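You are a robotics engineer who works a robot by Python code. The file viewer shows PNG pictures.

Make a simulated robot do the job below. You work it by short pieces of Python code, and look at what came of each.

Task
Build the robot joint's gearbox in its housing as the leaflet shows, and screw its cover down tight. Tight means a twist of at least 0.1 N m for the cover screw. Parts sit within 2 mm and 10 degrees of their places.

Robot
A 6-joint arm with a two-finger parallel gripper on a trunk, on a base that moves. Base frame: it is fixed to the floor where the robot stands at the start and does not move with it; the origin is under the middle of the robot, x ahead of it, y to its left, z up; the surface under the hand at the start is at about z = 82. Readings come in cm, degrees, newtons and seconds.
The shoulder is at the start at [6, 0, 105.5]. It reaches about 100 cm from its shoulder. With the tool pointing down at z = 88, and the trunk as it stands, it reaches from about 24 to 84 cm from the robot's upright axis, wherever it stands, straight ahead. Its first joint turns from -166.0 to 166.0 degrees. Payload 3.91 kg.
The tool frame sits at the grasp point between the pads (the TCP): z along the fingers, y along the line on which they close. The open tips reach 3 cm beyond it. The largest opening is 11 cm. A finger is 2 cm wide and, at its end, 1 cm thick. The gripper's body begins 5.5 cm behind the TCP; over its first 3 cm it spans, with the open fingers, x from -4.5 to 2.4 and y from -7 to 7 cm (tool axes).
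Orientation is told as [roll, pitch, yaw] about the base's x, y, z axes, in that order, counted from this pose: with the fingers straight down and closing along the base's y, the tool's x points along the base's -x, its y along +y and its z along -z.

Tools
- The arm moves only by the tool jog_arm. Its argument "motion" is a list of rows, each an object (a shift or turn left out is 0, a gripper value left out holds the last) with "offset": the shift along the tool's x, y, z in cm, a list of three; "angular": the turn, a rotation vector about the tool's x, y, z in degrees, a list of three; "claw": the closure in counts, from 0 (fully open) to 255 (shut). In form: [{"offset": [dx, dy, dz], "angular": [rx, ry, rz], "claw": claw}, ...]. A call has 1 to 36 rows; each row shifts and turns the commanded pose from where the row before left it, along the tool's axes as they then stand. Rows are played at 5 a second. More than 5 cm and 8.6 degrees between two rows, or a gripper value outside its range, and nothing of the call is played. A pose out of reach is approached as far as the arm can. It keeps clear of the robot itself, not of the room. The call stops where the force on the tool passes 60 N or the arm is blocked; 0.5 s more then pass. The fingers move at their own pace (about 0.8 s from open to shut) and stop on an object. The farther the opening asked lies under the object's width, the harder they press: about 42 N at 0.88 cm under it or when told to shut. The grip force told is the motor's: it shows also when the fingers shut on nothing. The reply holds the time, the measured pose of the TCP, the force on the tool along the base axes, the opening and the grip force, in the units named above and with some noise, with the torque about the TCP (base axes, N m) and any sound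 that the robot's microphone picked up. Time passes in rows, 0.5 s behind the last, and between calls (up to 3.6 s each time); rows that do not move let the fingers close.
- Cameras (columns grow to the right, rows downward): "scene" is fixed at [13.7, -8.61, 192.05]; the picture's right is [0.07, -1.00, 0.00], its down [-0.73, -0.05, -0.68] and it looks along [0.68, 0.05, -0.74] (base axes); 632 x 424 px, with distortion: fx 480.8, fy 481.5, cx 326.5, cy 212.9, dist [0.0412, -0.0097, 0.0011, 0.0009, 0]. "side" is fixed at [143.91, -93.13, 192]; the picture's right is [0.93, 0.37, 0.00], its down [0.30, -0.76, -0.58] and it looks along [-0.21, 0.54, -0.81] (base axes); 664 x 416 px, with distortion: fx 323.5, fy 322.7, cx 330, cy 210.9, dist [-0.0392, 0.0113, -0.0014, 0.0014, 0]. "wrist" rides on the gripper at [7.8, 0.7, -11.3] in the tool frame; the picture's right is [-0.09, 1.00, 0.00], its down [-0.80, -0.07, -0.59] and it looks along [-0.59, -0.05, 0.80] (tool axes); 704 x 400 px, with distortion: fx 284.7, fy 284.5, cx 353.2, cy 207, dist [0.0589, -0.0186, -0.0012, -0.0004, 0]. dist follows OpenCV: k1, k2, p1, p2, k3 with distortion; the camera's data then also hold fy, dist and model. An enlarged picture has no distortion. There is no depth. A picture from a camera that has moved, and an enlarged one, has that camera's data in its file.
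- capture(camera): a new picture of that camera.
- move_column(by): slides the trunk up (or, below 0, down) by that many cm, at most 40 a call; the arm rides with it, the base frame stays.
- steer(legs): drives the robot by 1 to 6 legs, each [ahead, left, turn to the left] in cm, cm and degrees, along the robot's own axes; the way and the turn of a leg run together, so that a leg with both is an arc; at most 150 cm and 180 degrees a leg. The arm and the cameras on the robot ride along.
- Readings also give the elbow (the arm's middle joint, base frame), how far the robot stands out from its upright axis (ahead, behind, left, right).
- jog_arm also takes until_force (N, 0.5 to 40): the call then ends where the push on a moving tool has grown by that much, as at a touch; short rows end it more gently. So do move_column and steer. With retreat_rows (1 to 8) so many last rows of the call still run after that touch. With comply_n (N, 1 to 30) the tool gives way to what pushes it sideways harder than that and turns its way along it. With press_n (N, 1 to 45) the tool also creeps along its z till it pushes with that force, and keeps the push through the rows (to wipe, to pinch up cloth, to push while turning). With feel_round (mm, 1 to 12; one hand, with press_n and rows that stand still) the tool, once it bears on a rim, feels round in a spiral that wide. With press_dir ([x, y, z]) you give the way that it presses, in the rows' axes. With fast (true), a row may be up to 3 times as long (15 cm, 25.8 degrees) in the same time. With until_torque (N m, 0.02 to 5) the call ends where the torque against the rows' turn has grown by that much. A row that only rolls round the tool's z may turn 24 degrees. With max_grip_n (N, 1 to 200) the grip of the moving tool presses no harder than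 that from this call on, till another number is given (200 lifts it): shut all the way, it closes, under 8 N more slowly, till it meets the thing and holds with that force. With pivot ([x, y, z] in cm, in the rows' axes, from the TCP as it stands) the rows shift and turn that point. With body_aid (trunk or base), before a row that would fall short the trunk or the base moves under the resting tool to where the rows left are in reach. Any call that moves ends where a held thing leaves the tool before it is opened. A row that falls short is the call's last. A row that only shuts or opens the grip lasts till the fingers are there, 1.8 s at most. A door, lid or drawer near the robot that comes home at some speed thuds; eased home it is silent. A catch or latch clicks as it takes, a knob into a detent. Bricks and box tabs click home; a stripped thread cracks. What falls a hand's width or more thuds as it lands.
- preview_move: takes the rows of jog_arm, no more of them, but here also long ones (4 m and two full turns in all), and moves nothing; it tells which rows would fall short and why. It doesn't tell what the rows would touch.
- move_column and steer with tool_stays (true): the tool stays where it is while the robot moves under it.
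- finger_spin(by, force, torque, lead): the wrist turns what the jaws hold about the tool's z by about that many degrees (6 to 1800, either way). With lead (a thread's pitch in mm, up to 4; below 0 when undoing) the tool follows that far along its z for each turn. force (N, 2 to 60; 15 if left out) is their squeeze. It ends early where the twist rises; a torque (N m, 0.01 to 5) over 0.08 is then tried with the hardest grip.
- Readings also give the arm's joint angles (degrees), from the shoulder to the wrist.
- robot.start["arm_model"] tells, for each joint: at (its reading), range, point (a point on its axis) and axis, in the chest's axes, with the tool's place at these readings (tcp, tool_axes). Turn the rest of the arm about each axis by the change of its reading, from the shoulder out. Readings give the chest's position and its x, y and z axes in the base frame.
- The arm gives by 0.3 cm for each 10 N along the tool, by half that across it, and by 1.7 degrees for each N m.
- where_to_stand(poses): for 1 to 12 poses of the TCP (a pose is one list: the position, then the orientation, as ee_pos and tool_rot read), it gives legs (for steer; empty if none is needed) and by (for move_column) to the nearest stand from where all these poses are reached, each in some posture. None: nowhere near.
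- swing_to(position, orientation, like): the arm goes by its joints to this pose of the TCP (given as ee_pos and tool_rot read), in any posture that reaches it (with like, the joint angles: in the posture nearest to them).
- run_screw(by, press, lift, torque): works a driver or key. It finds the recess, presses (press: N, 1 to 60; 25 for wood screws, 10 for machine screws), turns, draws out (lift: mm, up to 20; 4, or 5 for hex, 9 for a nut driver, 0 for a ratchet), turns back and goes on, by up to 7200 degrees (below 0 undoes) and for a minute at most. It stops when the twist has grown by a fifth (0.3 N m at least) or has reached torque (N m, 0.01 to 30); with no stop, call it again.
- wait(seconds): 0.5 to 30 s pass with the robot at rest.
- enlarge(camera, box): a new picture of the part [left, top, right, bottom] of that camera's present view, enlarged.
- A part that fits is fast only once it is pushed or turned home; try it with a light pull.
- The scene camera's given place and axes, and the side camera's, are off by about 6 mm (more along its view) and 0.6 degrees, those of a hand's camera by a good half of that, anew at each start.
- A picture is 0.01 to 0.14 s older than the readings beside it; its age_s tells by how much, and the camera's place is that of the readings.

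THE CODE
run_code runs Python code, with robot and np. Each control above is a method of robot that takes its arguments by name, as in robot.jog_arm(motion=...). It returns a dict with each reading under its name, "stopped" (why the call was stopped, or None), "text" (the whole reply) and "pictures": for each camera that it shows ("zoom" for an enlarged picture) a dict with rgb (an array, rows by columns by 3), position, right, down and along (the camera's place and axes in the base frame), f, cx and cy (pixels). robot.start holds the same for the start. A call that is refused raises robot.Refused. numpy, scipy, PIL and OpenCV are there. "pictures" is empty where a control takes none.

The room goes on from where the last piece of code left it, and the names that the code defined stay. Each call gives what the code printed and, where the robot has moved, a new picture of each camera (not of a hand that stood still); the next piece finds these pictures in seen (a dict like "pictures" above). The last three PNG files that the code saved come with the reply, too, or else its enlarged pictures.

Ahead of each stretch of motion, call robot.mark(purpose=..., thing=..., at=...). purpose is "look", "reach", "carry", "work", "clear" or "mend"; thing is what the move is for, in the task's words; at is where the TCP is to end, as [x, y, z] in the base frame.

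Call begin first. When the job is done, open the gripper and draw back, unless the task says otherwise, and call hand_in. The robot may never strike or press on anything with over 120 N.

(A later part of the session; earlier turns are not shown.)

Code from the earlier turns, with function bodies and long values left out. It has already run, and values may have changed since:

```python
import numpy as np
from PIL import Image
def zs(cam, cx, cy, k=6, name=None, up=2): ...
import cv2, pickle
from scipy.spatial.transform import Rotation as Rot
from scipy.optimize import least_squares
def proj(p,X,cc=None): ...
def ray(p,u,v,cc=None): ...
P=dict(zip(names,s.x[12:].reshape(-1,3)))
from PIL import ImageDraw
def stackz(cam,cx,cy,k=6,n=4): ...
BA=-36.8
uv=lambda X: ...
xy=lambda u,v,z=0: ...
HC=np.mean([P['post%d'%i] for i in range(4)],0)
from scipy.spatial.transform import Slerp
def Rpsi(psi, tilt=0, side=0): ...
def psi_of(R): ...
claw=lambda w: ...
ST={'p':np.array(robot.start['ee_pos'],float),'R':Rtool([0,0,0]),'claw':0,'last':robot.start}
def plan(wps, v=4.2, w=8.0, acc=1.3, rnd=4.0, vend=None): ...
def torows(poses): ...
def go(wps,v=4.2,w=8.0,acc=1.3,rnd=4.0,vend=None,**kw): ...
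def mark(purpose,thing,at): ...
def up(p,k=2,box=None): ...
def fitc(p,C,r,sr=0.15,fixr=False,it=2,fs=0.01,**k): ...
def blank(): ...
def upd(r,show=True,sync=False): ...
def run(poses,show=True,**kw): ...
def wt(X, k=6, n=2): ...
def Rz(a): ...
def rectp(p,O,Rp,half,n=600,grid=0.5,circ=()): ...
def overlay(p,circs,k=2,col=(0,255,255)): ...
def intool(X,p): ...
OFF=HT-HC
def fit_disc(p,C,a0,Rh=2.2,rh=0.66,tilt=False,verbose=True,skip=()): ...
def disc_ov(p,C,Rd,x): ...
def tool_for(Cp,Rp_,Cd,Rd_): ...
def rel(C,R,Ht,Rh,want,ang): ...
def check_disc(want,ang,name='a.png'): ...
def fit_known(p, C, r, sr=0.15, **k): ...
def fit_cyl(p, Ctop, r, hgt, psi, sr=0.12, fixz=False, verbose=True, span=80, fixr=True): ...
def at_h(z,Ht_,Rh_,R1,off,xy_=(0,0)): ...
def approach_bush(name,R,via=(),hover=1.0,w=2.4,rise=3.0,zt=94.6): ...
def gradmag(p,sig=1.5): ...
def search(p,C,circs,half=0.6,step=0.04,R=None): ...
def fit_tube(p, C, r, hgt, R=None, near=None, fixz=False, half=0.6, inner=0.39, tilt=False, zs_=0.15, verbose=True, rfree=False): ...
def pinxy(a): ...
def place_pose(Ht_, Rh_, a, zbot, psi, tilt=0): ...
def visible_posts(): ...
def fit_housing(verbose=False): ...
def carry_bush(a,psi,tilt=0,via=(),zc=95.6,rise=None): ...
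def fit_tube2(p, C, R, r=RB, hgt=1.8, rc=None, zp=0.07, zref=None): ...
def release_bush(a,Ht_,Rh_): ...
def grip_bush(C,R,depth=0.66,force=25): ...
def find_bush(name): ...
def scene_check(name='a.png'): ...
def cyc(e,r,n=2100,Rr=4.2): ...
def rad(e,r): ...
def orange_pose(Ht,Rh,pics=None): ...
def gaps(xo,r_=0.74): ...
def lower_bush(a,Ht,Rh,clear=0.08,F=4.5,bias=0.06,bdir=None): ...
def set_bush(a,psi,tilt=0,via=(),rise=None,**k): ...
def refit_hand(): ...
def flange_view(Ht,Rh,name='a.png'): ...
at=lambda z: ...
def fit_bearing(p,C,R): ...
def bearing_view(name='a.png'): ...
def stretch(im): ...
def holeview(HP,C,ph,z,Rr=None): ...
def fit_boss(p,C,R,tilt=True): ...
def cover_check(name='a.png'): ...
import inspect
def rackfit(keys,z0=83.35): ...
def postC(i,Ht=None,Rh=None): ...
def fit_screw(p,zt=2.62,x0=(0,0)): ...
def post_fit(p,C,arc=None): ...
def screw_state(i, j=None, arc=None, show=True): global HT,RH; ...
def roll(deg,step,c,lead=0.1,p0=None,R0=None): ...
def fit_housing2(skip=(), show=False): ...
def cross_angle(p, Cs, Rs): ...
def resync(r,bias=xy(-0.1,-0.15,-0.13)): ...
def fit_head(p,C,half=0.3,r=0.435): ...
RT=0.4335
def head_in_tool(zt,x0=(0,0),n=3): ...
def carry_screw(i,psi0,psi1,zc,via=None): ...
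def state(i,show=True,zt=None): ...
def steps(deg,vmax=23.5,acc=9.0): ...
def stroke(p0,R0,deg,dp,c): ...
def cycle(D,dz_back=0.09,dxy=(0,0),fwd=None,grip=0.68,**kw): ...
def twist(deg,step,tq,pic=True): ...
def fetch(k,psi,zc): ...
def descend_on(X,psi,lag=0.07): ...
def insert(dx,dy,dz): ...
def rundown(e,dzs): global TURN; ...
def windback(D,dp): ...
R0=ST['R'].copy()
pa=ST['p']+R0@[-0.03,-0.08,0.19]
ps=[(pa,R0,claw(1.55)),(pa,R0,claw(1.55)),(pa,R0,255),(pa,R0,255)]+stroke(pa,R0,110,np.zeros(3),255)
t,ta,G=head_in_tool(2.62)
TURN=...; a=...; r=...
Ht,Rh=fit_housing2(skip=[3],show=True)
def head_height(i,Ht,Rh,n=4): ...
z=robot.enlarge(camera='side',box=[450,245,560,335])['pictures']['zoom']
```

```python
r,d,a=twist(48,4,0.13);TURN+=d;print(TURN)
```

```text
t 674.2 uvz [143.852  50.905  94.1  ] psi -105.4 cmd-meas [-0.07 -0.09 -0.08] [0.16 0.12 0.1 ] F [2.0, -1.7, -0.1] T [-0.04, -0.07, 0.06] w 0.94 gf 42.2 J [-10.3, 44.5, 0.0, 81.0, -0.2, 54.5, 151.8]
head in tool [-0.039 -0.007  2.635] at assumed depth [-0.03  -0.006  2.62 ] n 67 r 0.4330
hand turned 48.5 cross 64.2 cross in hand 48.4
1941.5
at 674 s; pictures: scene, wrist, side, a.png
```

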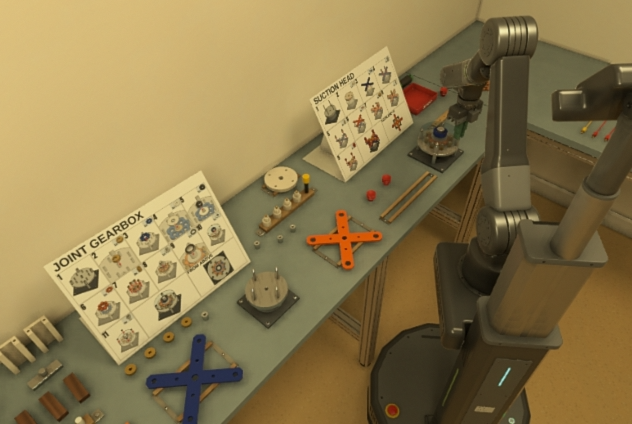

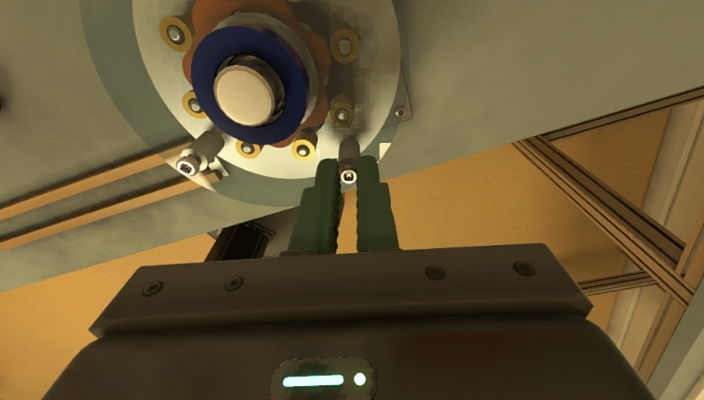

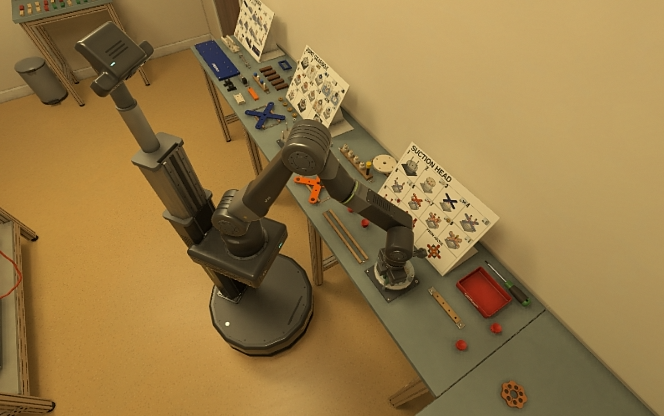

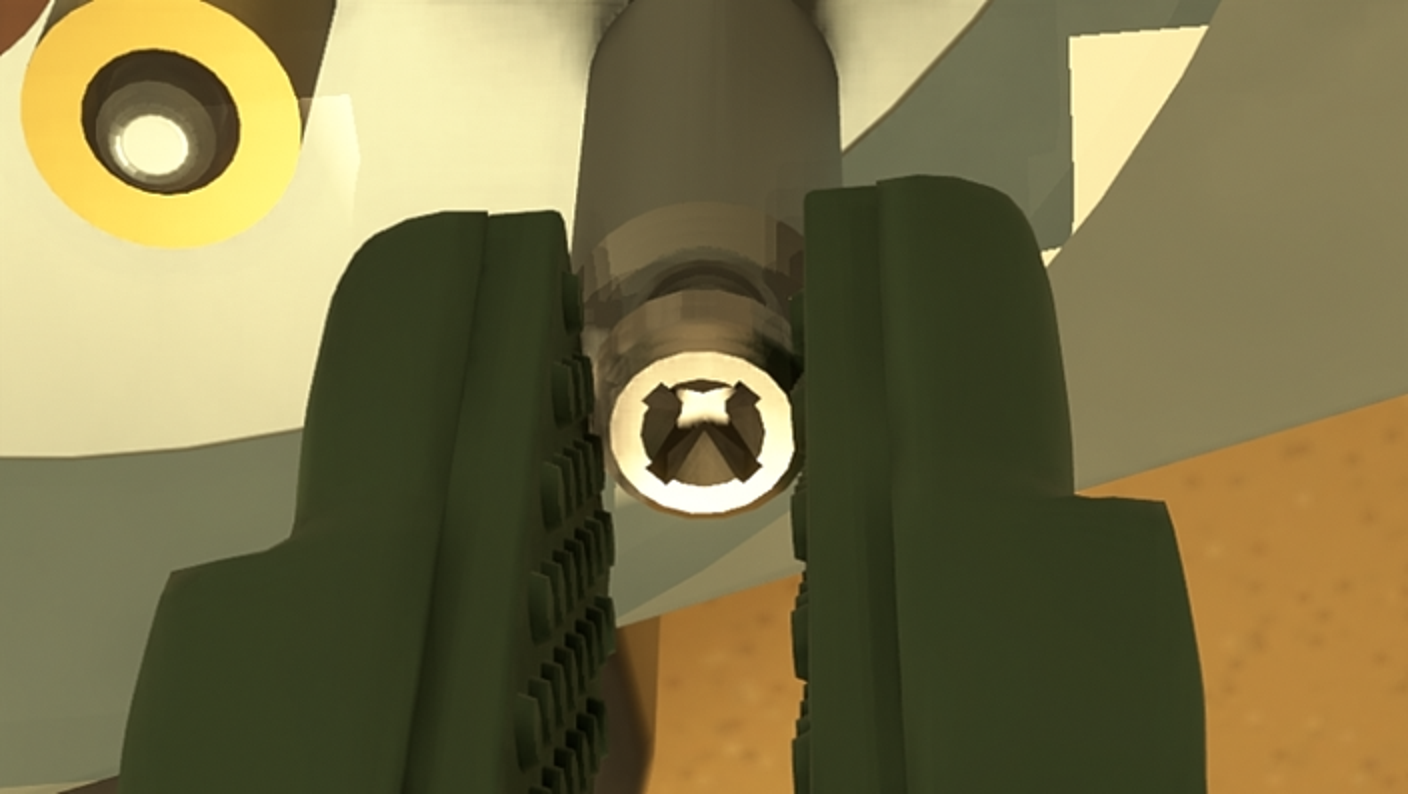

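```python
print('OFF',OFF, uv(OFF)-uv(np.zeros(3)),'HC',uv(HC))
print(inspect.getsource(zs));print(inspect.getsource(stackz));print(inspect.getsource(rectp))
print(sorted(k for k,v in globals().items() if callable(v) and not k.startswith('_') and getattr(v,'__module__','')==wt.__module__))
print({k:uv(v).round(1) for k,v in P.items() if np.shape(v)==(3,)})
print(r['text'])
blank()
```

```text
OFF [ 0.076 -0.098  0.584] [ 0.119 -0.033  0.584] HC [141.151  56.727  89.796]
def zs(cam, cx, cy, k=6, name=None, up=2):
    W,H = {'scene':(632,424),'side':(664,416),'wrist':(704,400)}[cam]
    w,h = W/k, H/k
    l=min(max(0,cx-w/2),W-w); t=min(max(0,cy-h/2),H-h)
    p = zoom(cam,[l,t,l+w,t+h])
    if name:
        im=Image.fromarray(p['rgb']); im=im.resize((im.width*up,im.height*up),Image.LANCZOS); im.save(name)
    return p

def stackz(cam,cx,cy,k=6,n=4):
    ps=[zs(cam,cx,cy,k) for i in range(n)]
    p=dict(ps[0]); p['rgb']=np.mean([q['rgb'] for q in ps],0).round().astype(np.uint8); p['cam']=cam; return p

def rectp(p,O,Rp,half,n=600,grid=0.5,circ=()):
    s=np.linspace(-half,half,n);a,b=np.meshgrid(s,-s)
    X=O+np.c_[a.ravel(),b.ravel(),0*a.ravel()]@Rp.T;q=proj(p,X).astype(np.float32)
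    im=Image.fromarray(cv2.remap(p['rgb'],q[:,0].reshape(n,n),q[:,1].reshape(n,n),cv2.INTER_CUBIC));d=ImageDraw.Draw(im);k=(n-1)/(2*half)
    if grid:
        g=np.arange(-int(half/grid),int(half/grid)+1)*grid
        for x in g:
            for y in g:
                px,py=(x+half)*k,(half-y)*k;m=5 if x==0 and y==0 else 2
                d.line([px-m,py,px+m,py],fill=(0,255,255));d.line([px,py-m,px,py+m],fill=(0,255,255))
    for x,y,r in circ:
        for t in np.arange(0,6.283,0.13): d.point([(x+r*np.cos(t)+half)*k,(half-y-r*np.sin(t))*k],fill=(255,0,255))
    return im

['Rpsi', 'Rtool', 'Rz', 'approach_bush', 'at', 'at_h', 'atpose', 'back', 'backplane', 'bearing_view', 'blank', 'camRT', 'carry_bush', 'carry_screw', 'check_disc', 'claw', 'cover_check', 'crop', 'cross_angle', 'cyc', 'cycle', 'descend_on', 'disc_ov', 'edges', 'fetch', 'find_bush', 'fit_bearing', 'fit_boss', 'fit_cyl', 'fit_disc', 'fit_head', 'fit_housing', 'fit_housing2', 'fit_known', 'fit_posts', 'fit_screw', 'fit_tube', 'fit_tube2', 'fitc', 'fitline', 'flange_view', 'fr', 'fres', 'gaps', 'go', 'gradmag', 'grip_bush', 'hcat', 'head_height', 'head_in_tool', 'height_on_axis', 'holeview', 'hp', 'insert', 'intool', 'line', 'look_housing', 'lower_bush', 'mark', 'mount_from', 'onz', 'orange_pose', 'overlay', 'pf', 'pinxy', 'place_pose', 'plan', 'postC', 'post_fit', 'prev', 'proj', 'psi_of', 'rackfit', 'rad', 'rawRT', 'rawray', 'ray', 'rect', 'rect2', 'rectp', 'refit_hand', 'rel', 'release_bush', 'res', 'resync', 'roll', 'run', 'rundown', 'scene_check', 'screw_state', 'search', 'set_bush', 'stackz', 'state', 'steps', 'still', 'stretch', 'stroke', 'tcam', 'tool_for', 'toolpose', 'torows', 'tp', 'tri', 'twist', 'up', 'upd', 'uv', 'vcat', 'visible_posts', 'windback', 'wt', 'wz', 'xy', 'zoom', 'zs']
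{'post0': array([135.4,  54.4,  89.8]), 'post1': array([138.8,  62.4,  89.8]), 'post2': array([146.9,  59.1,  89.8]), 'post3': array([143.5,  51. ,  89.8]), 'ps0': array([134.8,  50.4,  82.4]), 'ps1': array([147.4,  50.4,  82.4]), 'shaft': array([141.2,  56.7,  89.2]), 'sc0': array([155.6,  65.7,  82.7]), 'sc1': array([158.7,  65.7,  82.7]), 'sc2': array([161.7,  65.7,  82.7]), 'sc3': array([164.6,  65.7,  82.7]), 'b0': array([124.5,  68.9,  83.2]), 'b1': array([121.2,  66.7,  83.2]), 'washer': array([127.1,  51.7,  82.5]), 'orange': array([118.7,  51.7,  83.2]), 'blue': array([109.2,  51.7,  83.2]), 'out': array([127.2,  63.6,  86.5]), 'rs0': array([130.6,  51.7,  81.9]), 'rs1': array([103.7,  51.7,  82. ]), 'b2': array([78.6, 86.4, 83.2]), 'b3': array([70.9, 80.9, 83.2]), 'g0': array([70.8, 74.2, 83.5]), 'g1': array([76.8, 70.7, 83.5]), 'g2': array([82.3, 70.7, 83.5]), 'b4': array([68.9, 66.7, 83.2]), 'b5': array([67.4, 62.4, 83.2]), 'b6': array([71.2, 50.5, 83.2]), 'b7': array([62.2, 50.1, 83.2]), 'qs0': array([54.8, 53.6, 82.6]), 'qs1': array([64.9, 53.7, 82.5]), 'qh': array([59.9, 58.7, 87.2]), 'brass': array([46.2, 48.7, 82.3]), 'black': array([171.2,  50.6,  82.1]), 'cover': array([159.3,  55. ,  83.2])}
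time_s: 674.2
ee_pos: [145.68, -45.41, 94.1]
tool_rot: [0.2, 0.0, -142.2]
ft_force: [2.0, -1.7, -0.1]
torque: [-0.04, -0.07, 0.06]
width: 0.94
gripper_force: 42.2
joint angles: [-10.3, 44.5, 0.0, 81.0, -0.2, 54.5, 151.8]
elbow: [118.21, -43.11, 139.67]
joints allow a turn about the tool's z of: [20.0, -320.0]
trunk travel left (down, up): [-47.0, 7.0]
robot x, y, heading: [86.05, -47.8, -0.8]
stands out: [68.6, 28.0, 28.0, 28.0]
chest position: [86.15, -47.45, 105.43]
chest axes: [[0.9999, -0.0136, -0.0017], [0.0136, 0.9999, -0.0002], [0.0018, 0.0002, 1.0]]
at 674 s; pictures: z.png
```

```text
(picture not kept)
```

```python
def topview(p,u0,u1,v0,v1,z,k=20,step=5):
    us=np.arange(u0,u1,1/k);vs=np.arange(v1,v0,-1/k);a,b=np.meshgrid(us,vs)
    X=np.c_[a.ravel(),b.ravel(),np.full(a.size,z)]@Rz(BA).T;q=proj(p,X).astype(np.float32)
    im=Image.fromarray(cv2.remap(p['rgb'],q[:,0].reshape(a.shape),q[:,1].reshape(a.shape),cv2.INTER_CUBIC));d=ImageDraw.Draw(im)
    for u in np.arange(np.ceil(u0/step)*step,u1,step):
        d.text(((u-u0)*k+2,2),'%g'%u,fill=(0,255,255))
        for v in np.arange(np.ceil(v0/step)*step,v1,step):
            x,y=(u-u0)*k,(v1-v)*k;d.line([x-3,y,x+3,y],fill=(0,255,255));d.line([x,y-3,x,y+3],fill=(0,255,255))
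    for v in np.arange(np.ceil(v0/step)*step,v1,step): d.text((2,(v1-v)*k+2),'%g'%v,fill=(0,255,255))
    return im
print(xy(10,0,0),Rz(BA)@[10,0,0])
SD=stackz('side',503,290,6,4)
topview(SD,146,184,68,100,81.3,30,2).save('a.png')
S3=stackz('side',380,280,1.3,3)
topview(S3,60,220,-50,105,81.3,6,10).save('b.png')
topview(S3,60,220,-50,105,0,6,10).save('c.png')
```

```text
[ 8.007 -5.99   0.   ] [ 8.007 -5.99   0.   ]
at 674 s; pictures: a.png, b.png, c.png
```

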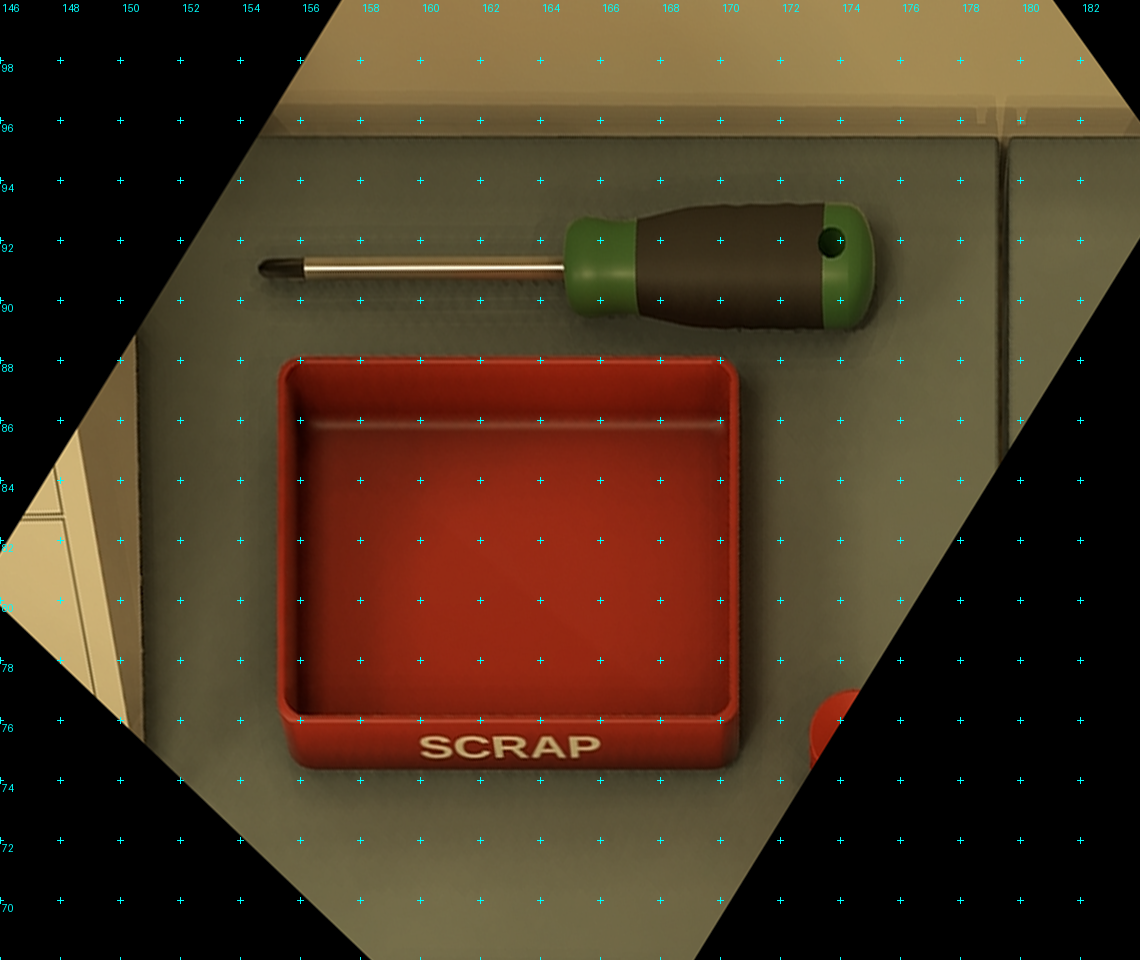

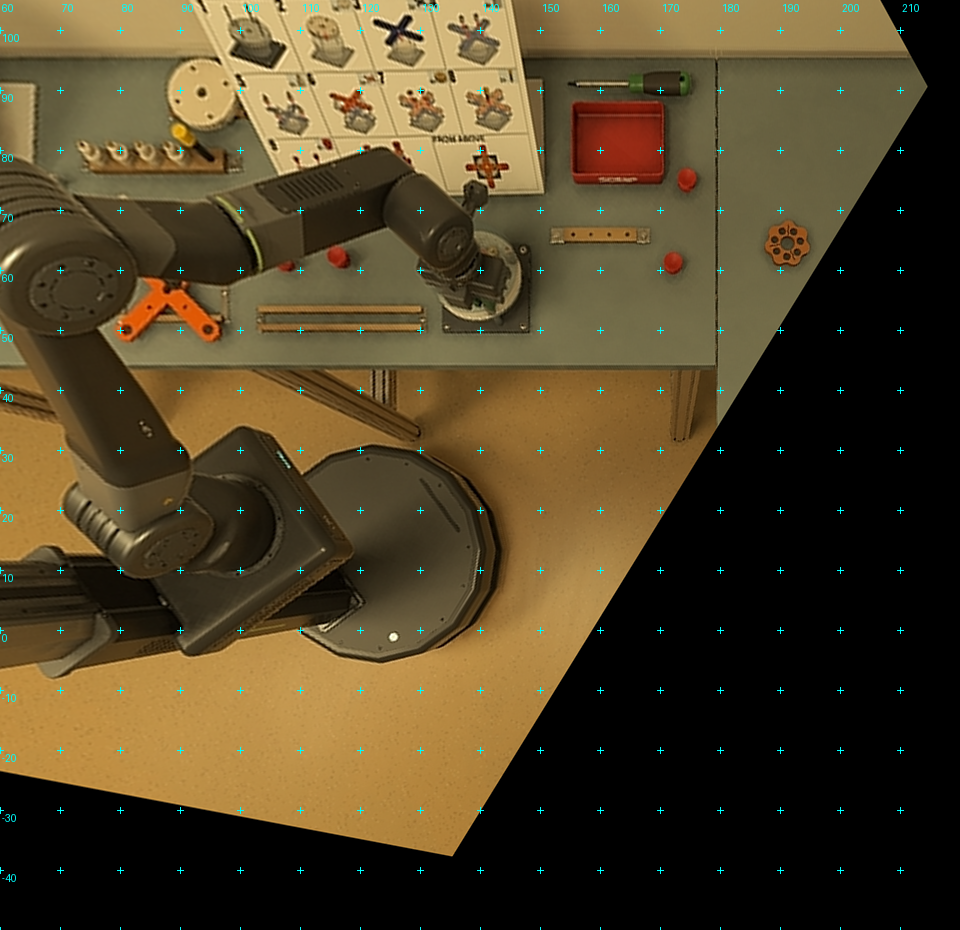

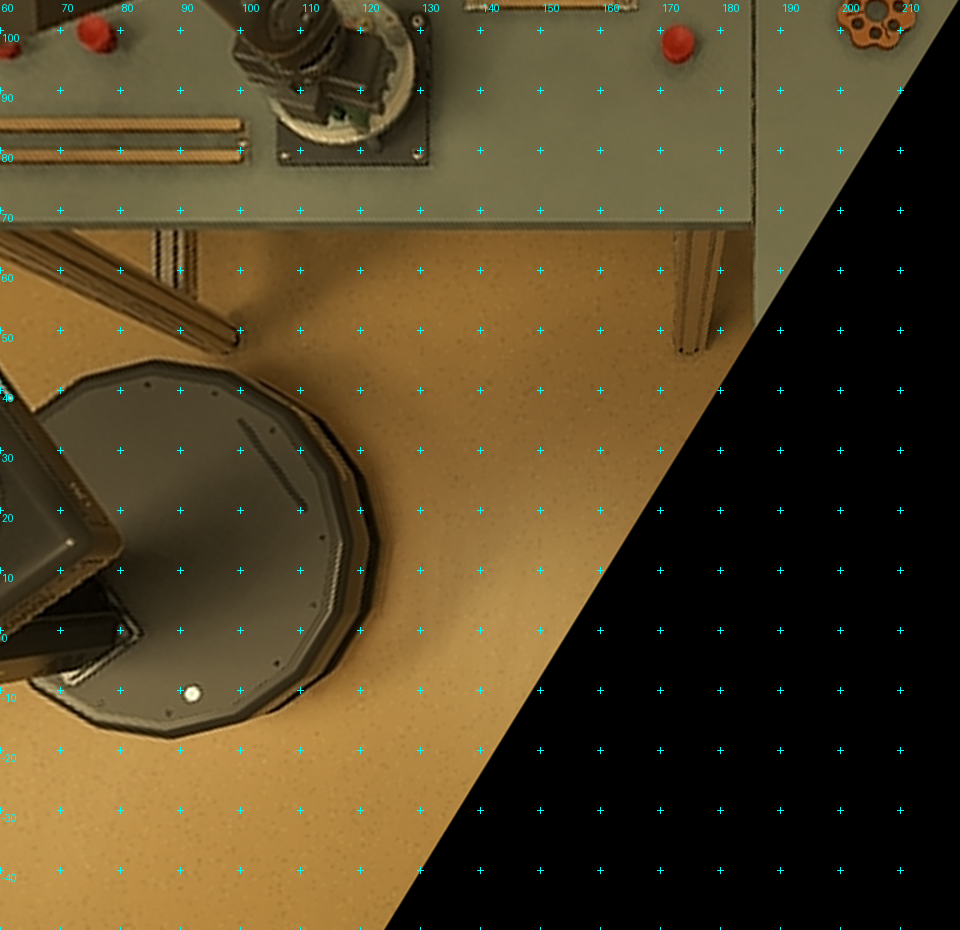

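```python
Wp=robot.enlarge(camera='wrist',box=[352,40,704,300])['pictures']['zoom']
Image.fromarray(Wp['rgb']).resize((Wp['rgb'].shape[1]*2,Wp['rgb'].shape[0]*2),Image.LANCZOS).save('a.png')
Ww=zs('wrist',352,200,1.0)
topview(Ww,90,230,-60,70,0,6,10).save('b.png')
S4=zs('scene',520,200,2.2,'c.png',2)
print(uv(np.array([86.05,-47.8,0])))
```

```text
[97.536 13.271  0.   ]
at 674 s; pictures: a.png, b.png, c.png
```

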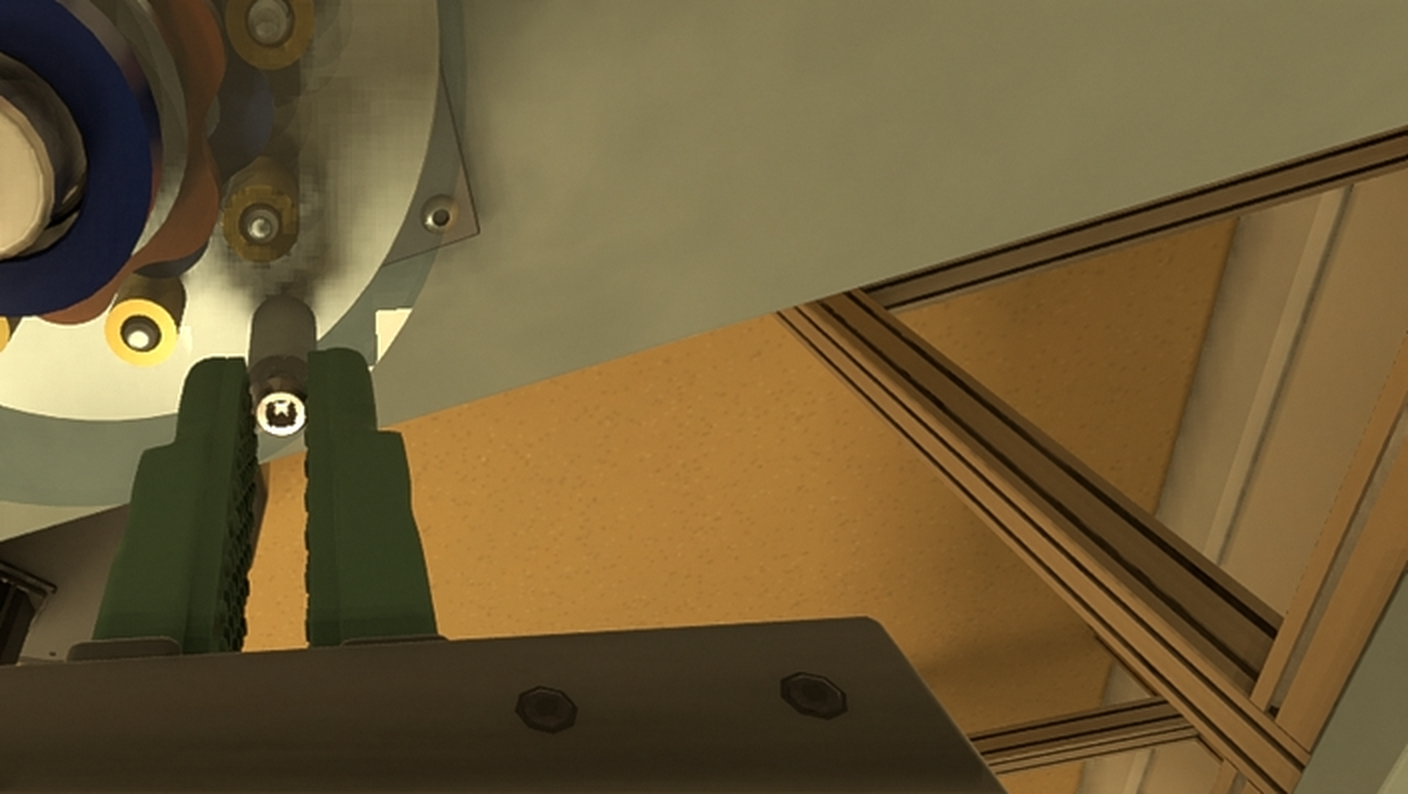

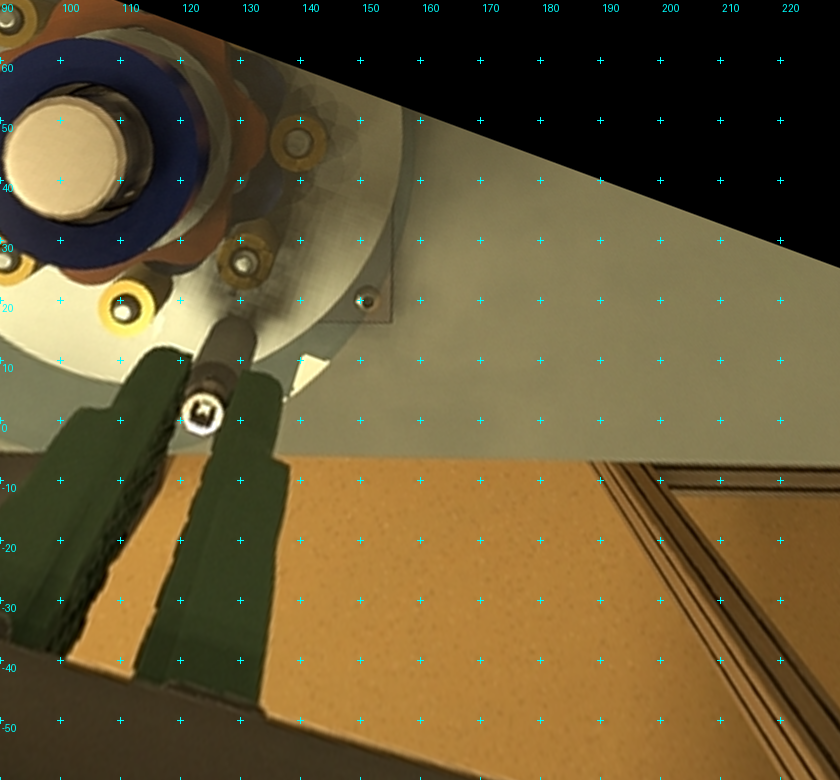

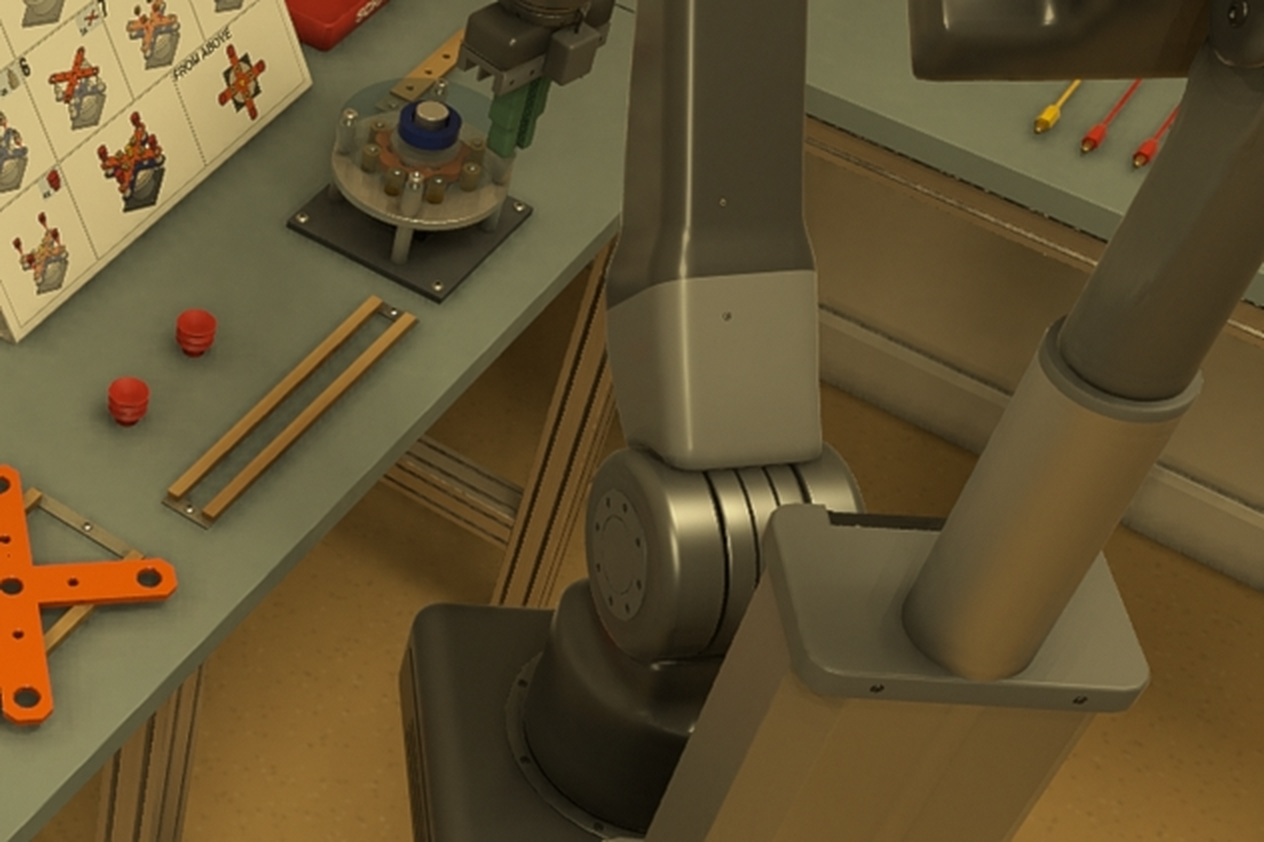

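```python
AM=robot.start['arm_model'];JI=[0,1,3,4,5,6]
def fk(q,links=False):
    T=np.eye(4);pts=[]
    for j,a in zip(JI,q):
        ax=np.array(AM['axis'][j]);pt=np.array(AM['point'][j]);R=Rot.from_rotvec(ax/np.linalg.norm(ax)*np.radians(a-AM['at'][j])).as_matrix()
        pts.append(T[:3,:3]@pt+T[:3,3]);M=np.eye(4);M[:3,:3]=R;M[:3,3]=pt-R@pt;T=T@M
    p=T[:3,:3]@AM['tcp']+T[:3,3];R=T[:3,:3]@np.array(AM['tool_axes']).T
    return (p,R,pts) if links else (p,R)
def chest(r=None):
    r=r or ST['last'];return np.array(r['chest position']),np.array(r['chest axes']).T
def ik(p,R,q0,ch):
    pc,Rc=ch;pl=Rc.T@(p-pc);Rl=Rc.T@R
    def f(q):
        a,B=fk(q);return np.r_[a-pl,20*Rot.from_matrix(B@Rl.T).as_rotvec()]
    s=least_squares(f,q0);return s.x,np.linalg.norm(s.fun)
qn=np.array(ST['last']['joint angles'])[JI];a,B=fk(qn);pc,Rc=chest();print(pc+Rc@a,ST['last']['ee_pos'],Rot.from_matrix(Rc@B@ST['R'].T).as_rotvec(degrees=True))
ALPHA,BETA=36,17
def Rgrasp(al=ALPHA,be=BETA,yaw=0):
    a,b=np.radians([al,be]);n=np.array([0,-np.sin(b),np.cos(b)]);u=np.array([1.,0,0])
    z=-np.sin(a)*u-np.cos(a)*n;x=np.cos(a)*u-np.sin(a)*n
    return Rz(BA+yaw)@np.c_[x,np.cross(z,x),z]
CH2=(pc+xy(47.5,1.8,0),Rc)
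HG=xy(171.7,89.95,83.5);RG=Rgrasp();pG=HG-RG@[0,0,2.3]
q,e=ik(pG,RG,[-25,75,25,0,75,-113],CH2);print('grasp',q.round(0),e)
DT=np.array([-np.cos(np.radians(ALPHA)),0,np.sin(np.radians(ALPHA))]);TIP=np.array([0,0,2.3])+16.8*DT
def Ruse(az,dt=None):
    # driver vertical, fingers pointing toward bench azimuth az
    dt=DT if dt is None else dt;h=np.array([0,0,1.])-dt[2]*dt;h/=np.linalg.norm(h)
    A=np.c_[h,np.cross(dt,h),dt];hw=Rz(BA+az)@[1,0,0];dw=np.array([0,0,-1.])
    return np.c_[hw,np.cross(dw,hw),dw]@A.T
for i in range(4):
    qq=np.array([-90,20,110,-90,80,-90.]);out=[]
    for az in [0,-30,-60,-30,0,30,60,90,120]:
        R=Ruse(az);p=postC(i)+[0,0,0.8]-R@TIP;qq,e=ik(p,R,qq,CH2)
        if len(out)>=2:print(i,az,qq.round(0),round(e,2))
        out.append(qq)
blank()
```

```text
[145.456 -45.354  94.087] [145.68, -45.41, 94.1] [-0.107  0.046  0.434]
grasp [ -30.   80.   23.   40.   82. -128.] 1.0144799017288916e-13
0 -60 [-72.  44.  72. -11. 118. -12.] 0.0
0 -30 [-81.  39.  83. -27. 105. -28.] 0.0
0 0 [-88.  31.  99. -42.  88. -39.] 0.0
0 30 [-90.  22. 116. -60.  68. -46.] 0.0
0 60 [-80.  11. 131. -89.  42. -50.] 0.0
0 90 [ -53.    3.  121. -233.   -1.   52.] 0.99
0 120 [ -44.    6.  114. -291.   34.   89.] 0.0
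1 -60 [-78.  50.  59.  -6. 125.  -6.] 0.0
1 -30 [-87.  46.  70. -24. 113. -27.] 0.0
1 0 [-93.  39.  86. -39.  95. -40.] 0.0
1 30 [-97.  29. 104. -55.  75. -48.] 0.0
1 60 [-92.  19. 120. -79.  50. -52.] 0.0
1 90 [ -67.   11.  127. -138.   16.  -33.] 0.0
1 120 [ -66.   12.  128.  -51.  -19. -142.] 0.0
2 -60 [-85.  42.  72.   1. 120.   1.] 0.0
2 -30 [-95.  40.  80. -17. 112. -18.] 0.0
2 0 [-103.   34.   93.  -32.   98.  -32.] 0.0
2 30 [-109.   25.  109.  -48.   81.  -41.] 0.0
2 60 [-109.   15.  125.  -69.   60.  -47.] 0.0
2 90 [ -88.    5.  137. -110.   29.  -46.] 0.0
2 120 [ -84.   -1.  126.   31.    1. -211.] 0.19
3 -60 [-79.  36.  85.  -4. 114.  -5.] 0.0
3 -30 [-90.  32.  94. -20. 105. -20.] 0.0
3 0 [-99.  26. 107. -35.  92. -32.] 0.0
3 30 [-105.   17.  122.  -51.   76.  -39.] 0.0
3 60 [-102.    5.  137.  -74.   56.  -47.] 0.0
3 90 [ -55.  -10.  133. -203.   -3.   23.] 0.19
3 120 [ -53.   -8.  125. -296.   28.   99.] 0.0
at 674 s; pictures: z.png
```

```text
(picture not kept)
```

```python
resync(ST['last'],xy(-0.05,-0.05,-0.1))
p0=ST['p'].copy();R0=ST['R'].copy();pe=xy(134,62,104)
mark('clear','cover screw',pe)
ss=steps(285);ps=[(p0,R0,claw(1.9)),(p0+[0,0,0.8],R0,claw(2.0))]
for s in ss:
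    up_=0.8+(pe[2]-p0[2]-0.8)*(1-(1-s)**2.2);h=np.clip((s-0.3)/0.7,0,1);h=h*h*(3-2*h)
    ps.append((np.r_[(p0+(pe-p0)*h)[:2],p0[2]+up_],R0@Rz(-285*s),claw(2.0+3.0*np.clip((s-0.25)/0.75,0,1))))
r=run(ps)
hd=np.radians(r['robot x, y, heading'][2]);d=xy(47.5,1.3,0);ah=d[0]*np.cos(hd)+d[1]*np.sin(hd);lf=-d[0]*np.sin(hd)+d[1]*np.cos(hd);print(ah,lf)
mark('reach','screwdriver',np.array(r['ee_pos'])+d)
r=robot.steer(legs=[[float(ah),float(lf),0]]);upd(r);resync(r);print(uv(np.r_[r['robot x, y, heading'][:2],0]),r['robot x, y, heading'])
```

```text
Traceback (most recent call last):
  File "code152", line 9, in <module>
    r=run(ps)
  File "code20", line 15, in run
    r=robot.jog_arm(motion=torows(ch),**kw)
Refused: row 3 steps farther than a row can; nothing moved
at 674 s; pictures: scene, wrist, side
```

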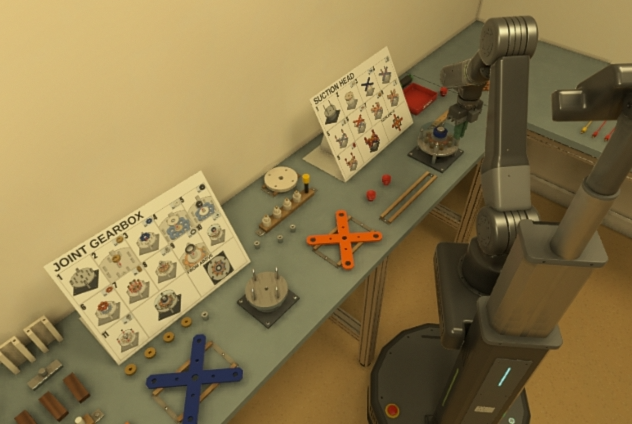

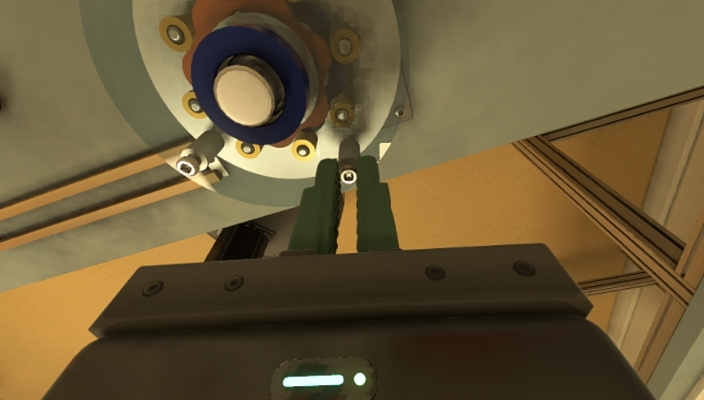

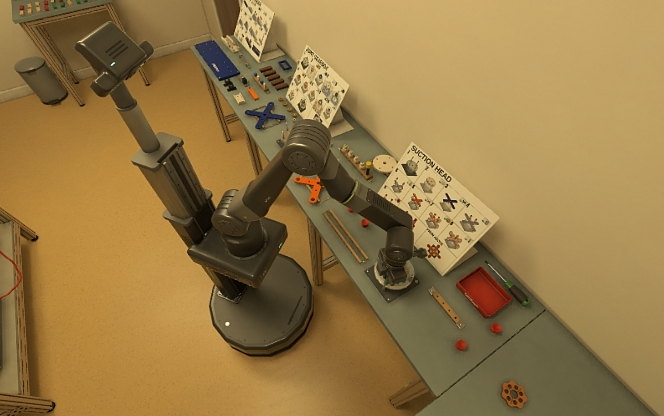

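```python
pe=xy(134,61,104)
mark('clear','cover screw',pe)
run([(p0,R0,claw(1.9))],show=False)
r=go([(p0+[0,0,6.5],Rpsi(-50),2.4),(pe,Rpsi(25),4.5)],v=4.2,w=8.3,rnd=5)
hd=np.radians(r['robot x, y, heading'][2]);d=xy(47.5,1.3,0);ah=d[0]*np.cos(hd)+d[1]*np.sin(hd);lf=-d[0]*np.sin(hd)+d[1]*np.cos(hd);print(ah,lf)
mark('reach','screwdriver',np.array(r['ee_pos'])+d)
r=robot.steer(legs=[[float(ah),float(lf),0]]);upd(r);resync(r);print(uv(np.r_[r['robot x, y, heading'][:2],0]),r['robot x, y, heading'])
```

```text
t 679.2 uvz [133.863  61.103 104.17 ] psi 25.3 cmd-meas [ 0.14 -0.1  -0.17] [ 0.02  0.1  -0.3 ] F [-0.3, 0.0, 0.3] T [-0.01, 0.01, -0.01] w 4.35 gf 0.0 J [-25.3, 37.2, 0.0, 74.6, -0.1, 68.1, 36.0]
39.19242806079022 -26.868077391205045
t 682.1 uvz [181.523  63.151 104.12 ] psi 25.7 cmd-meas [-47.52  -2.15  -0.12] [-0.12 -0.08 -0.7 ] F [0.3, 0.0, 0.3] T [-0.02, -0.01, 0.02] w 4.35 gf 0.1 J [-25.3, 37.2, 0.0, 74.5, 0.1, 68.3, 36.1]
[145.744  14.804   0.   ] [125.57, -75.45, -0.4]
at 682 s; pictures: scene, wrist, side
```

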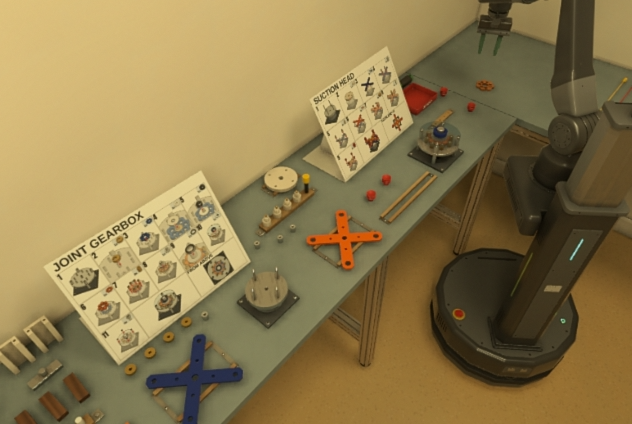

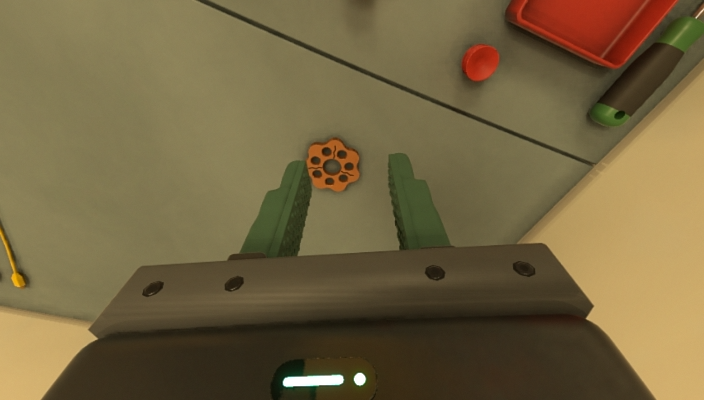

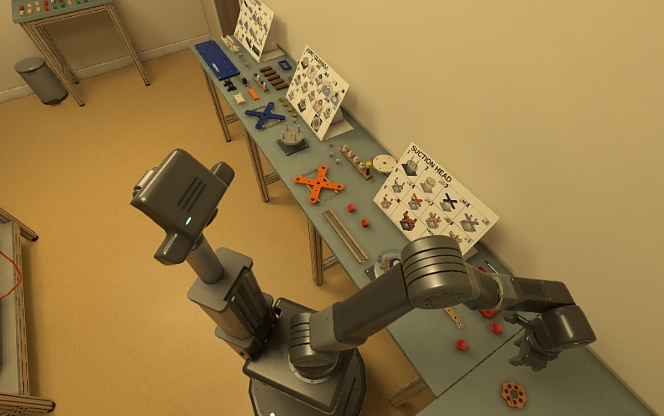

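```python
ST['claw']=claw(4.5)
D1=wt(xy(172,88,83),3,3);up(D1,2).save('a.png')
topview(D1,160,184,78,100,81.88,40,2).save('b.png')
print(uv(D1['position']))
```

```text
[174.076  60.265 115.325]
at 682 s; pictures: a.png, b.png
```

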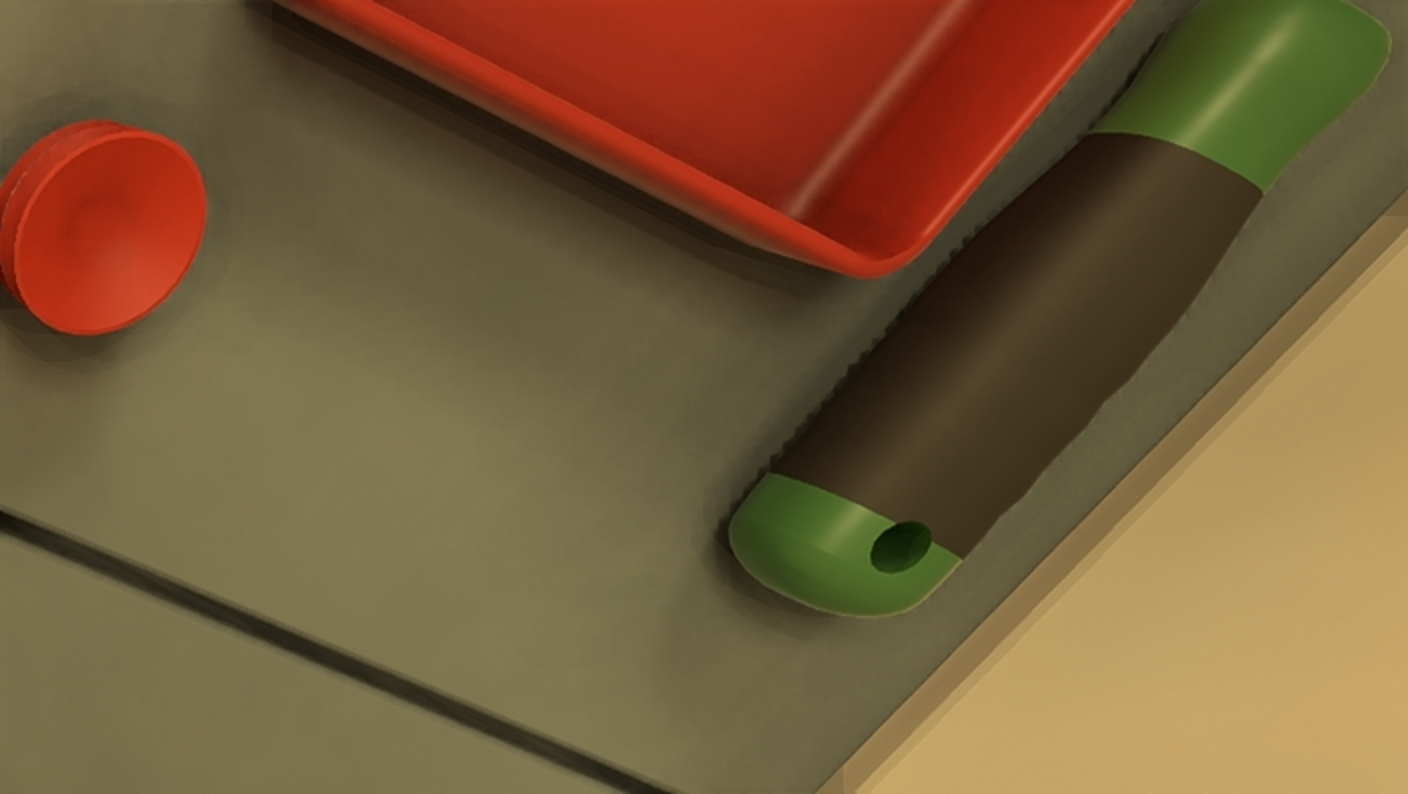

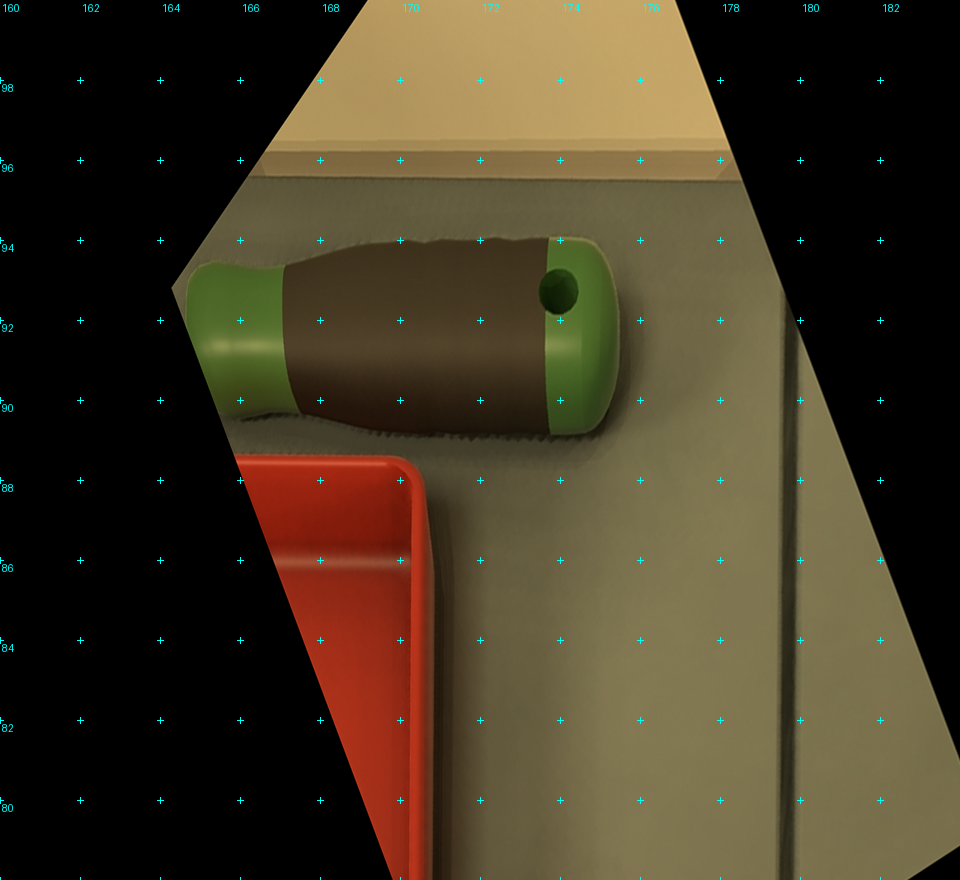

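```python
HG=xy(172.0,89.93,83.58);RG=Rgrasp(36,17,-0.2);pG=HG-RG@[0,0,2.35]
pPre=pG-RG@[0,0,4.6]
sl=Slerp([0,1],Rot.from_matrix([ST['R'],RG]))
print(np.degrees(Rot.from_matrix(ST['R'].T@RG).as_rotvec()))
ps=plan([(pPre-RG@[0,0,5]+xy(0,-2,1),sl(0.86).as_matrix(),4.4),(pPre,RG,4.4)],v=4.2,w=8.3,rnd=4)
q=np.array(ST['last']['joint angles'])[JI]
body=np.array([[x,y,z] for x in (-4.5,2.4) for y in (-6,6) for z in (-5.5,-12)]+[[10,y,z] for y in(-2,3.5) for z in (-10,-15)]+[[x,y,3] for x in(-1,1) for y in (-3.3,3.3)])
for p,R,c in ps:
    q,e=ik(p,R,q,chest());B=uv(p+body@R.T) if False else (p+body@R.T)@Rz(BA)
    print(uv(p).round(1),q.round(0),round(e,2),'vmax %.1f zmin %.1f'%(B[:,1].max(),B[:,2].min()))
print(robot.preview_move(motion=torows(ps))['text'])
blank()
```

```text
[ -43.438  -33.342 -151.543]
[181.4  63.3 103.9] [-26.  37.  75.   0.  67.  35.] 0.0 vmax 70.6 zmin 100.8
[181.3  63.9 103.6] [-26.  37.  75.   1.  66.  31.] 0.0 vmax 71.2 zmin 100.4
[181.2  65.  103.1] [-26.  38.  75.   2.  63.  25.] 0.0 vmax 72.1 zmin 99.8
[181.1  66.3 102.5] [-26.  39.  75.   3.  61.  17.] 0.0 vmax 73.0 zmin 99.1
[180.9  67.6 101.9] [-26.  39.  74.   6.  58.   8.] 0.0 vmax 73.8 zmin 98.4
[180.8  68.8 101.3] [-26.  40.  73.   8.  56.  -1.] 0.0 vmax 74.4 zmin 97.8
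[180.6  70.1 100.7] [-26.  41.  72.  11.  55. -10.] 0.0 vmax 74.9 zmin 97.2
[180.5  71.4 100.1] [-26.  43.  71.  14.  54. -20.] 0.0 vmax 75.4 zmin 96.5
[180.4  72.7  99.5] [-26.  44.  69.  17.  53. -29.] 0.0 vmax 75.7 zmin 96.0
[180.2  73.9  99. ] [-26.  46.  67.  21.  54. -39.] 0.0 vmax 76.4 zmin 95.4
[180.1  75.2  98.4] [-25.  47.  65.  24.  54. -49.] 0.0 vmax 78.3 zmin 94.9
[180.   76.5  97.8] [-25.  49.  63.  27.  56. -58.] 0.0 vmax 80.0 zmin 94.4
[179.8  77.7  97.2] [-25.  51.  60.  30.  58. -67.] 0.0 vmax 81.7 zmin 93.9
[179.7  79.   96.6] [-24.  54.  57.  32.  60. -75.] 0.0 vmax 83.4 zmin 93.4
[179.5  80.3  96. ] [-24.  56.  53.  34.  63. -84.] 0.0 vmax 84.9 zmin 93.0
[179.4  81.6  95.4] [-24.  59.  49.  36.  66. -91.] 0.0 vmax 86.3 zmin 92.3
[179.3  82.8  94.9] [-24.  61.  45.  37.  70. -98.] 0.0 vmax 87.6 zmin 91.6
[179.1  84.1  94.3] [ -24.   64.   40.   38.   74. -105.] 0.0 vmax 88.8 zmin 90.8
[178.6  85.3  93.2] [ -25.   67.   35.   38.   77. -111.] 0.0 vmax 89.9 zmin 89.7
[177.7  86.5  91.7] [ -26.   71.   31.   39.   80. -118.] 0.0 vmax 90.8 zmin 88.0
[176.9  87.4  90.2] [ -26.   74.   27.   39.   83. -123.] 0.0 vmax 91.9 zmin 86.5
[176.3  88.   89.3] [ -27.   76.   25.   39.   84. -126.] 0.0 vmax 92.8 zmin 85.5
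[176.1  88.3  89. ] [ -27.   77.   23.   39.   85. -127.] 0.0 vmax 93.1 zmin 85.1
every row is in reach
at 682 s; pictures: scene, wrist, side, z.png
```

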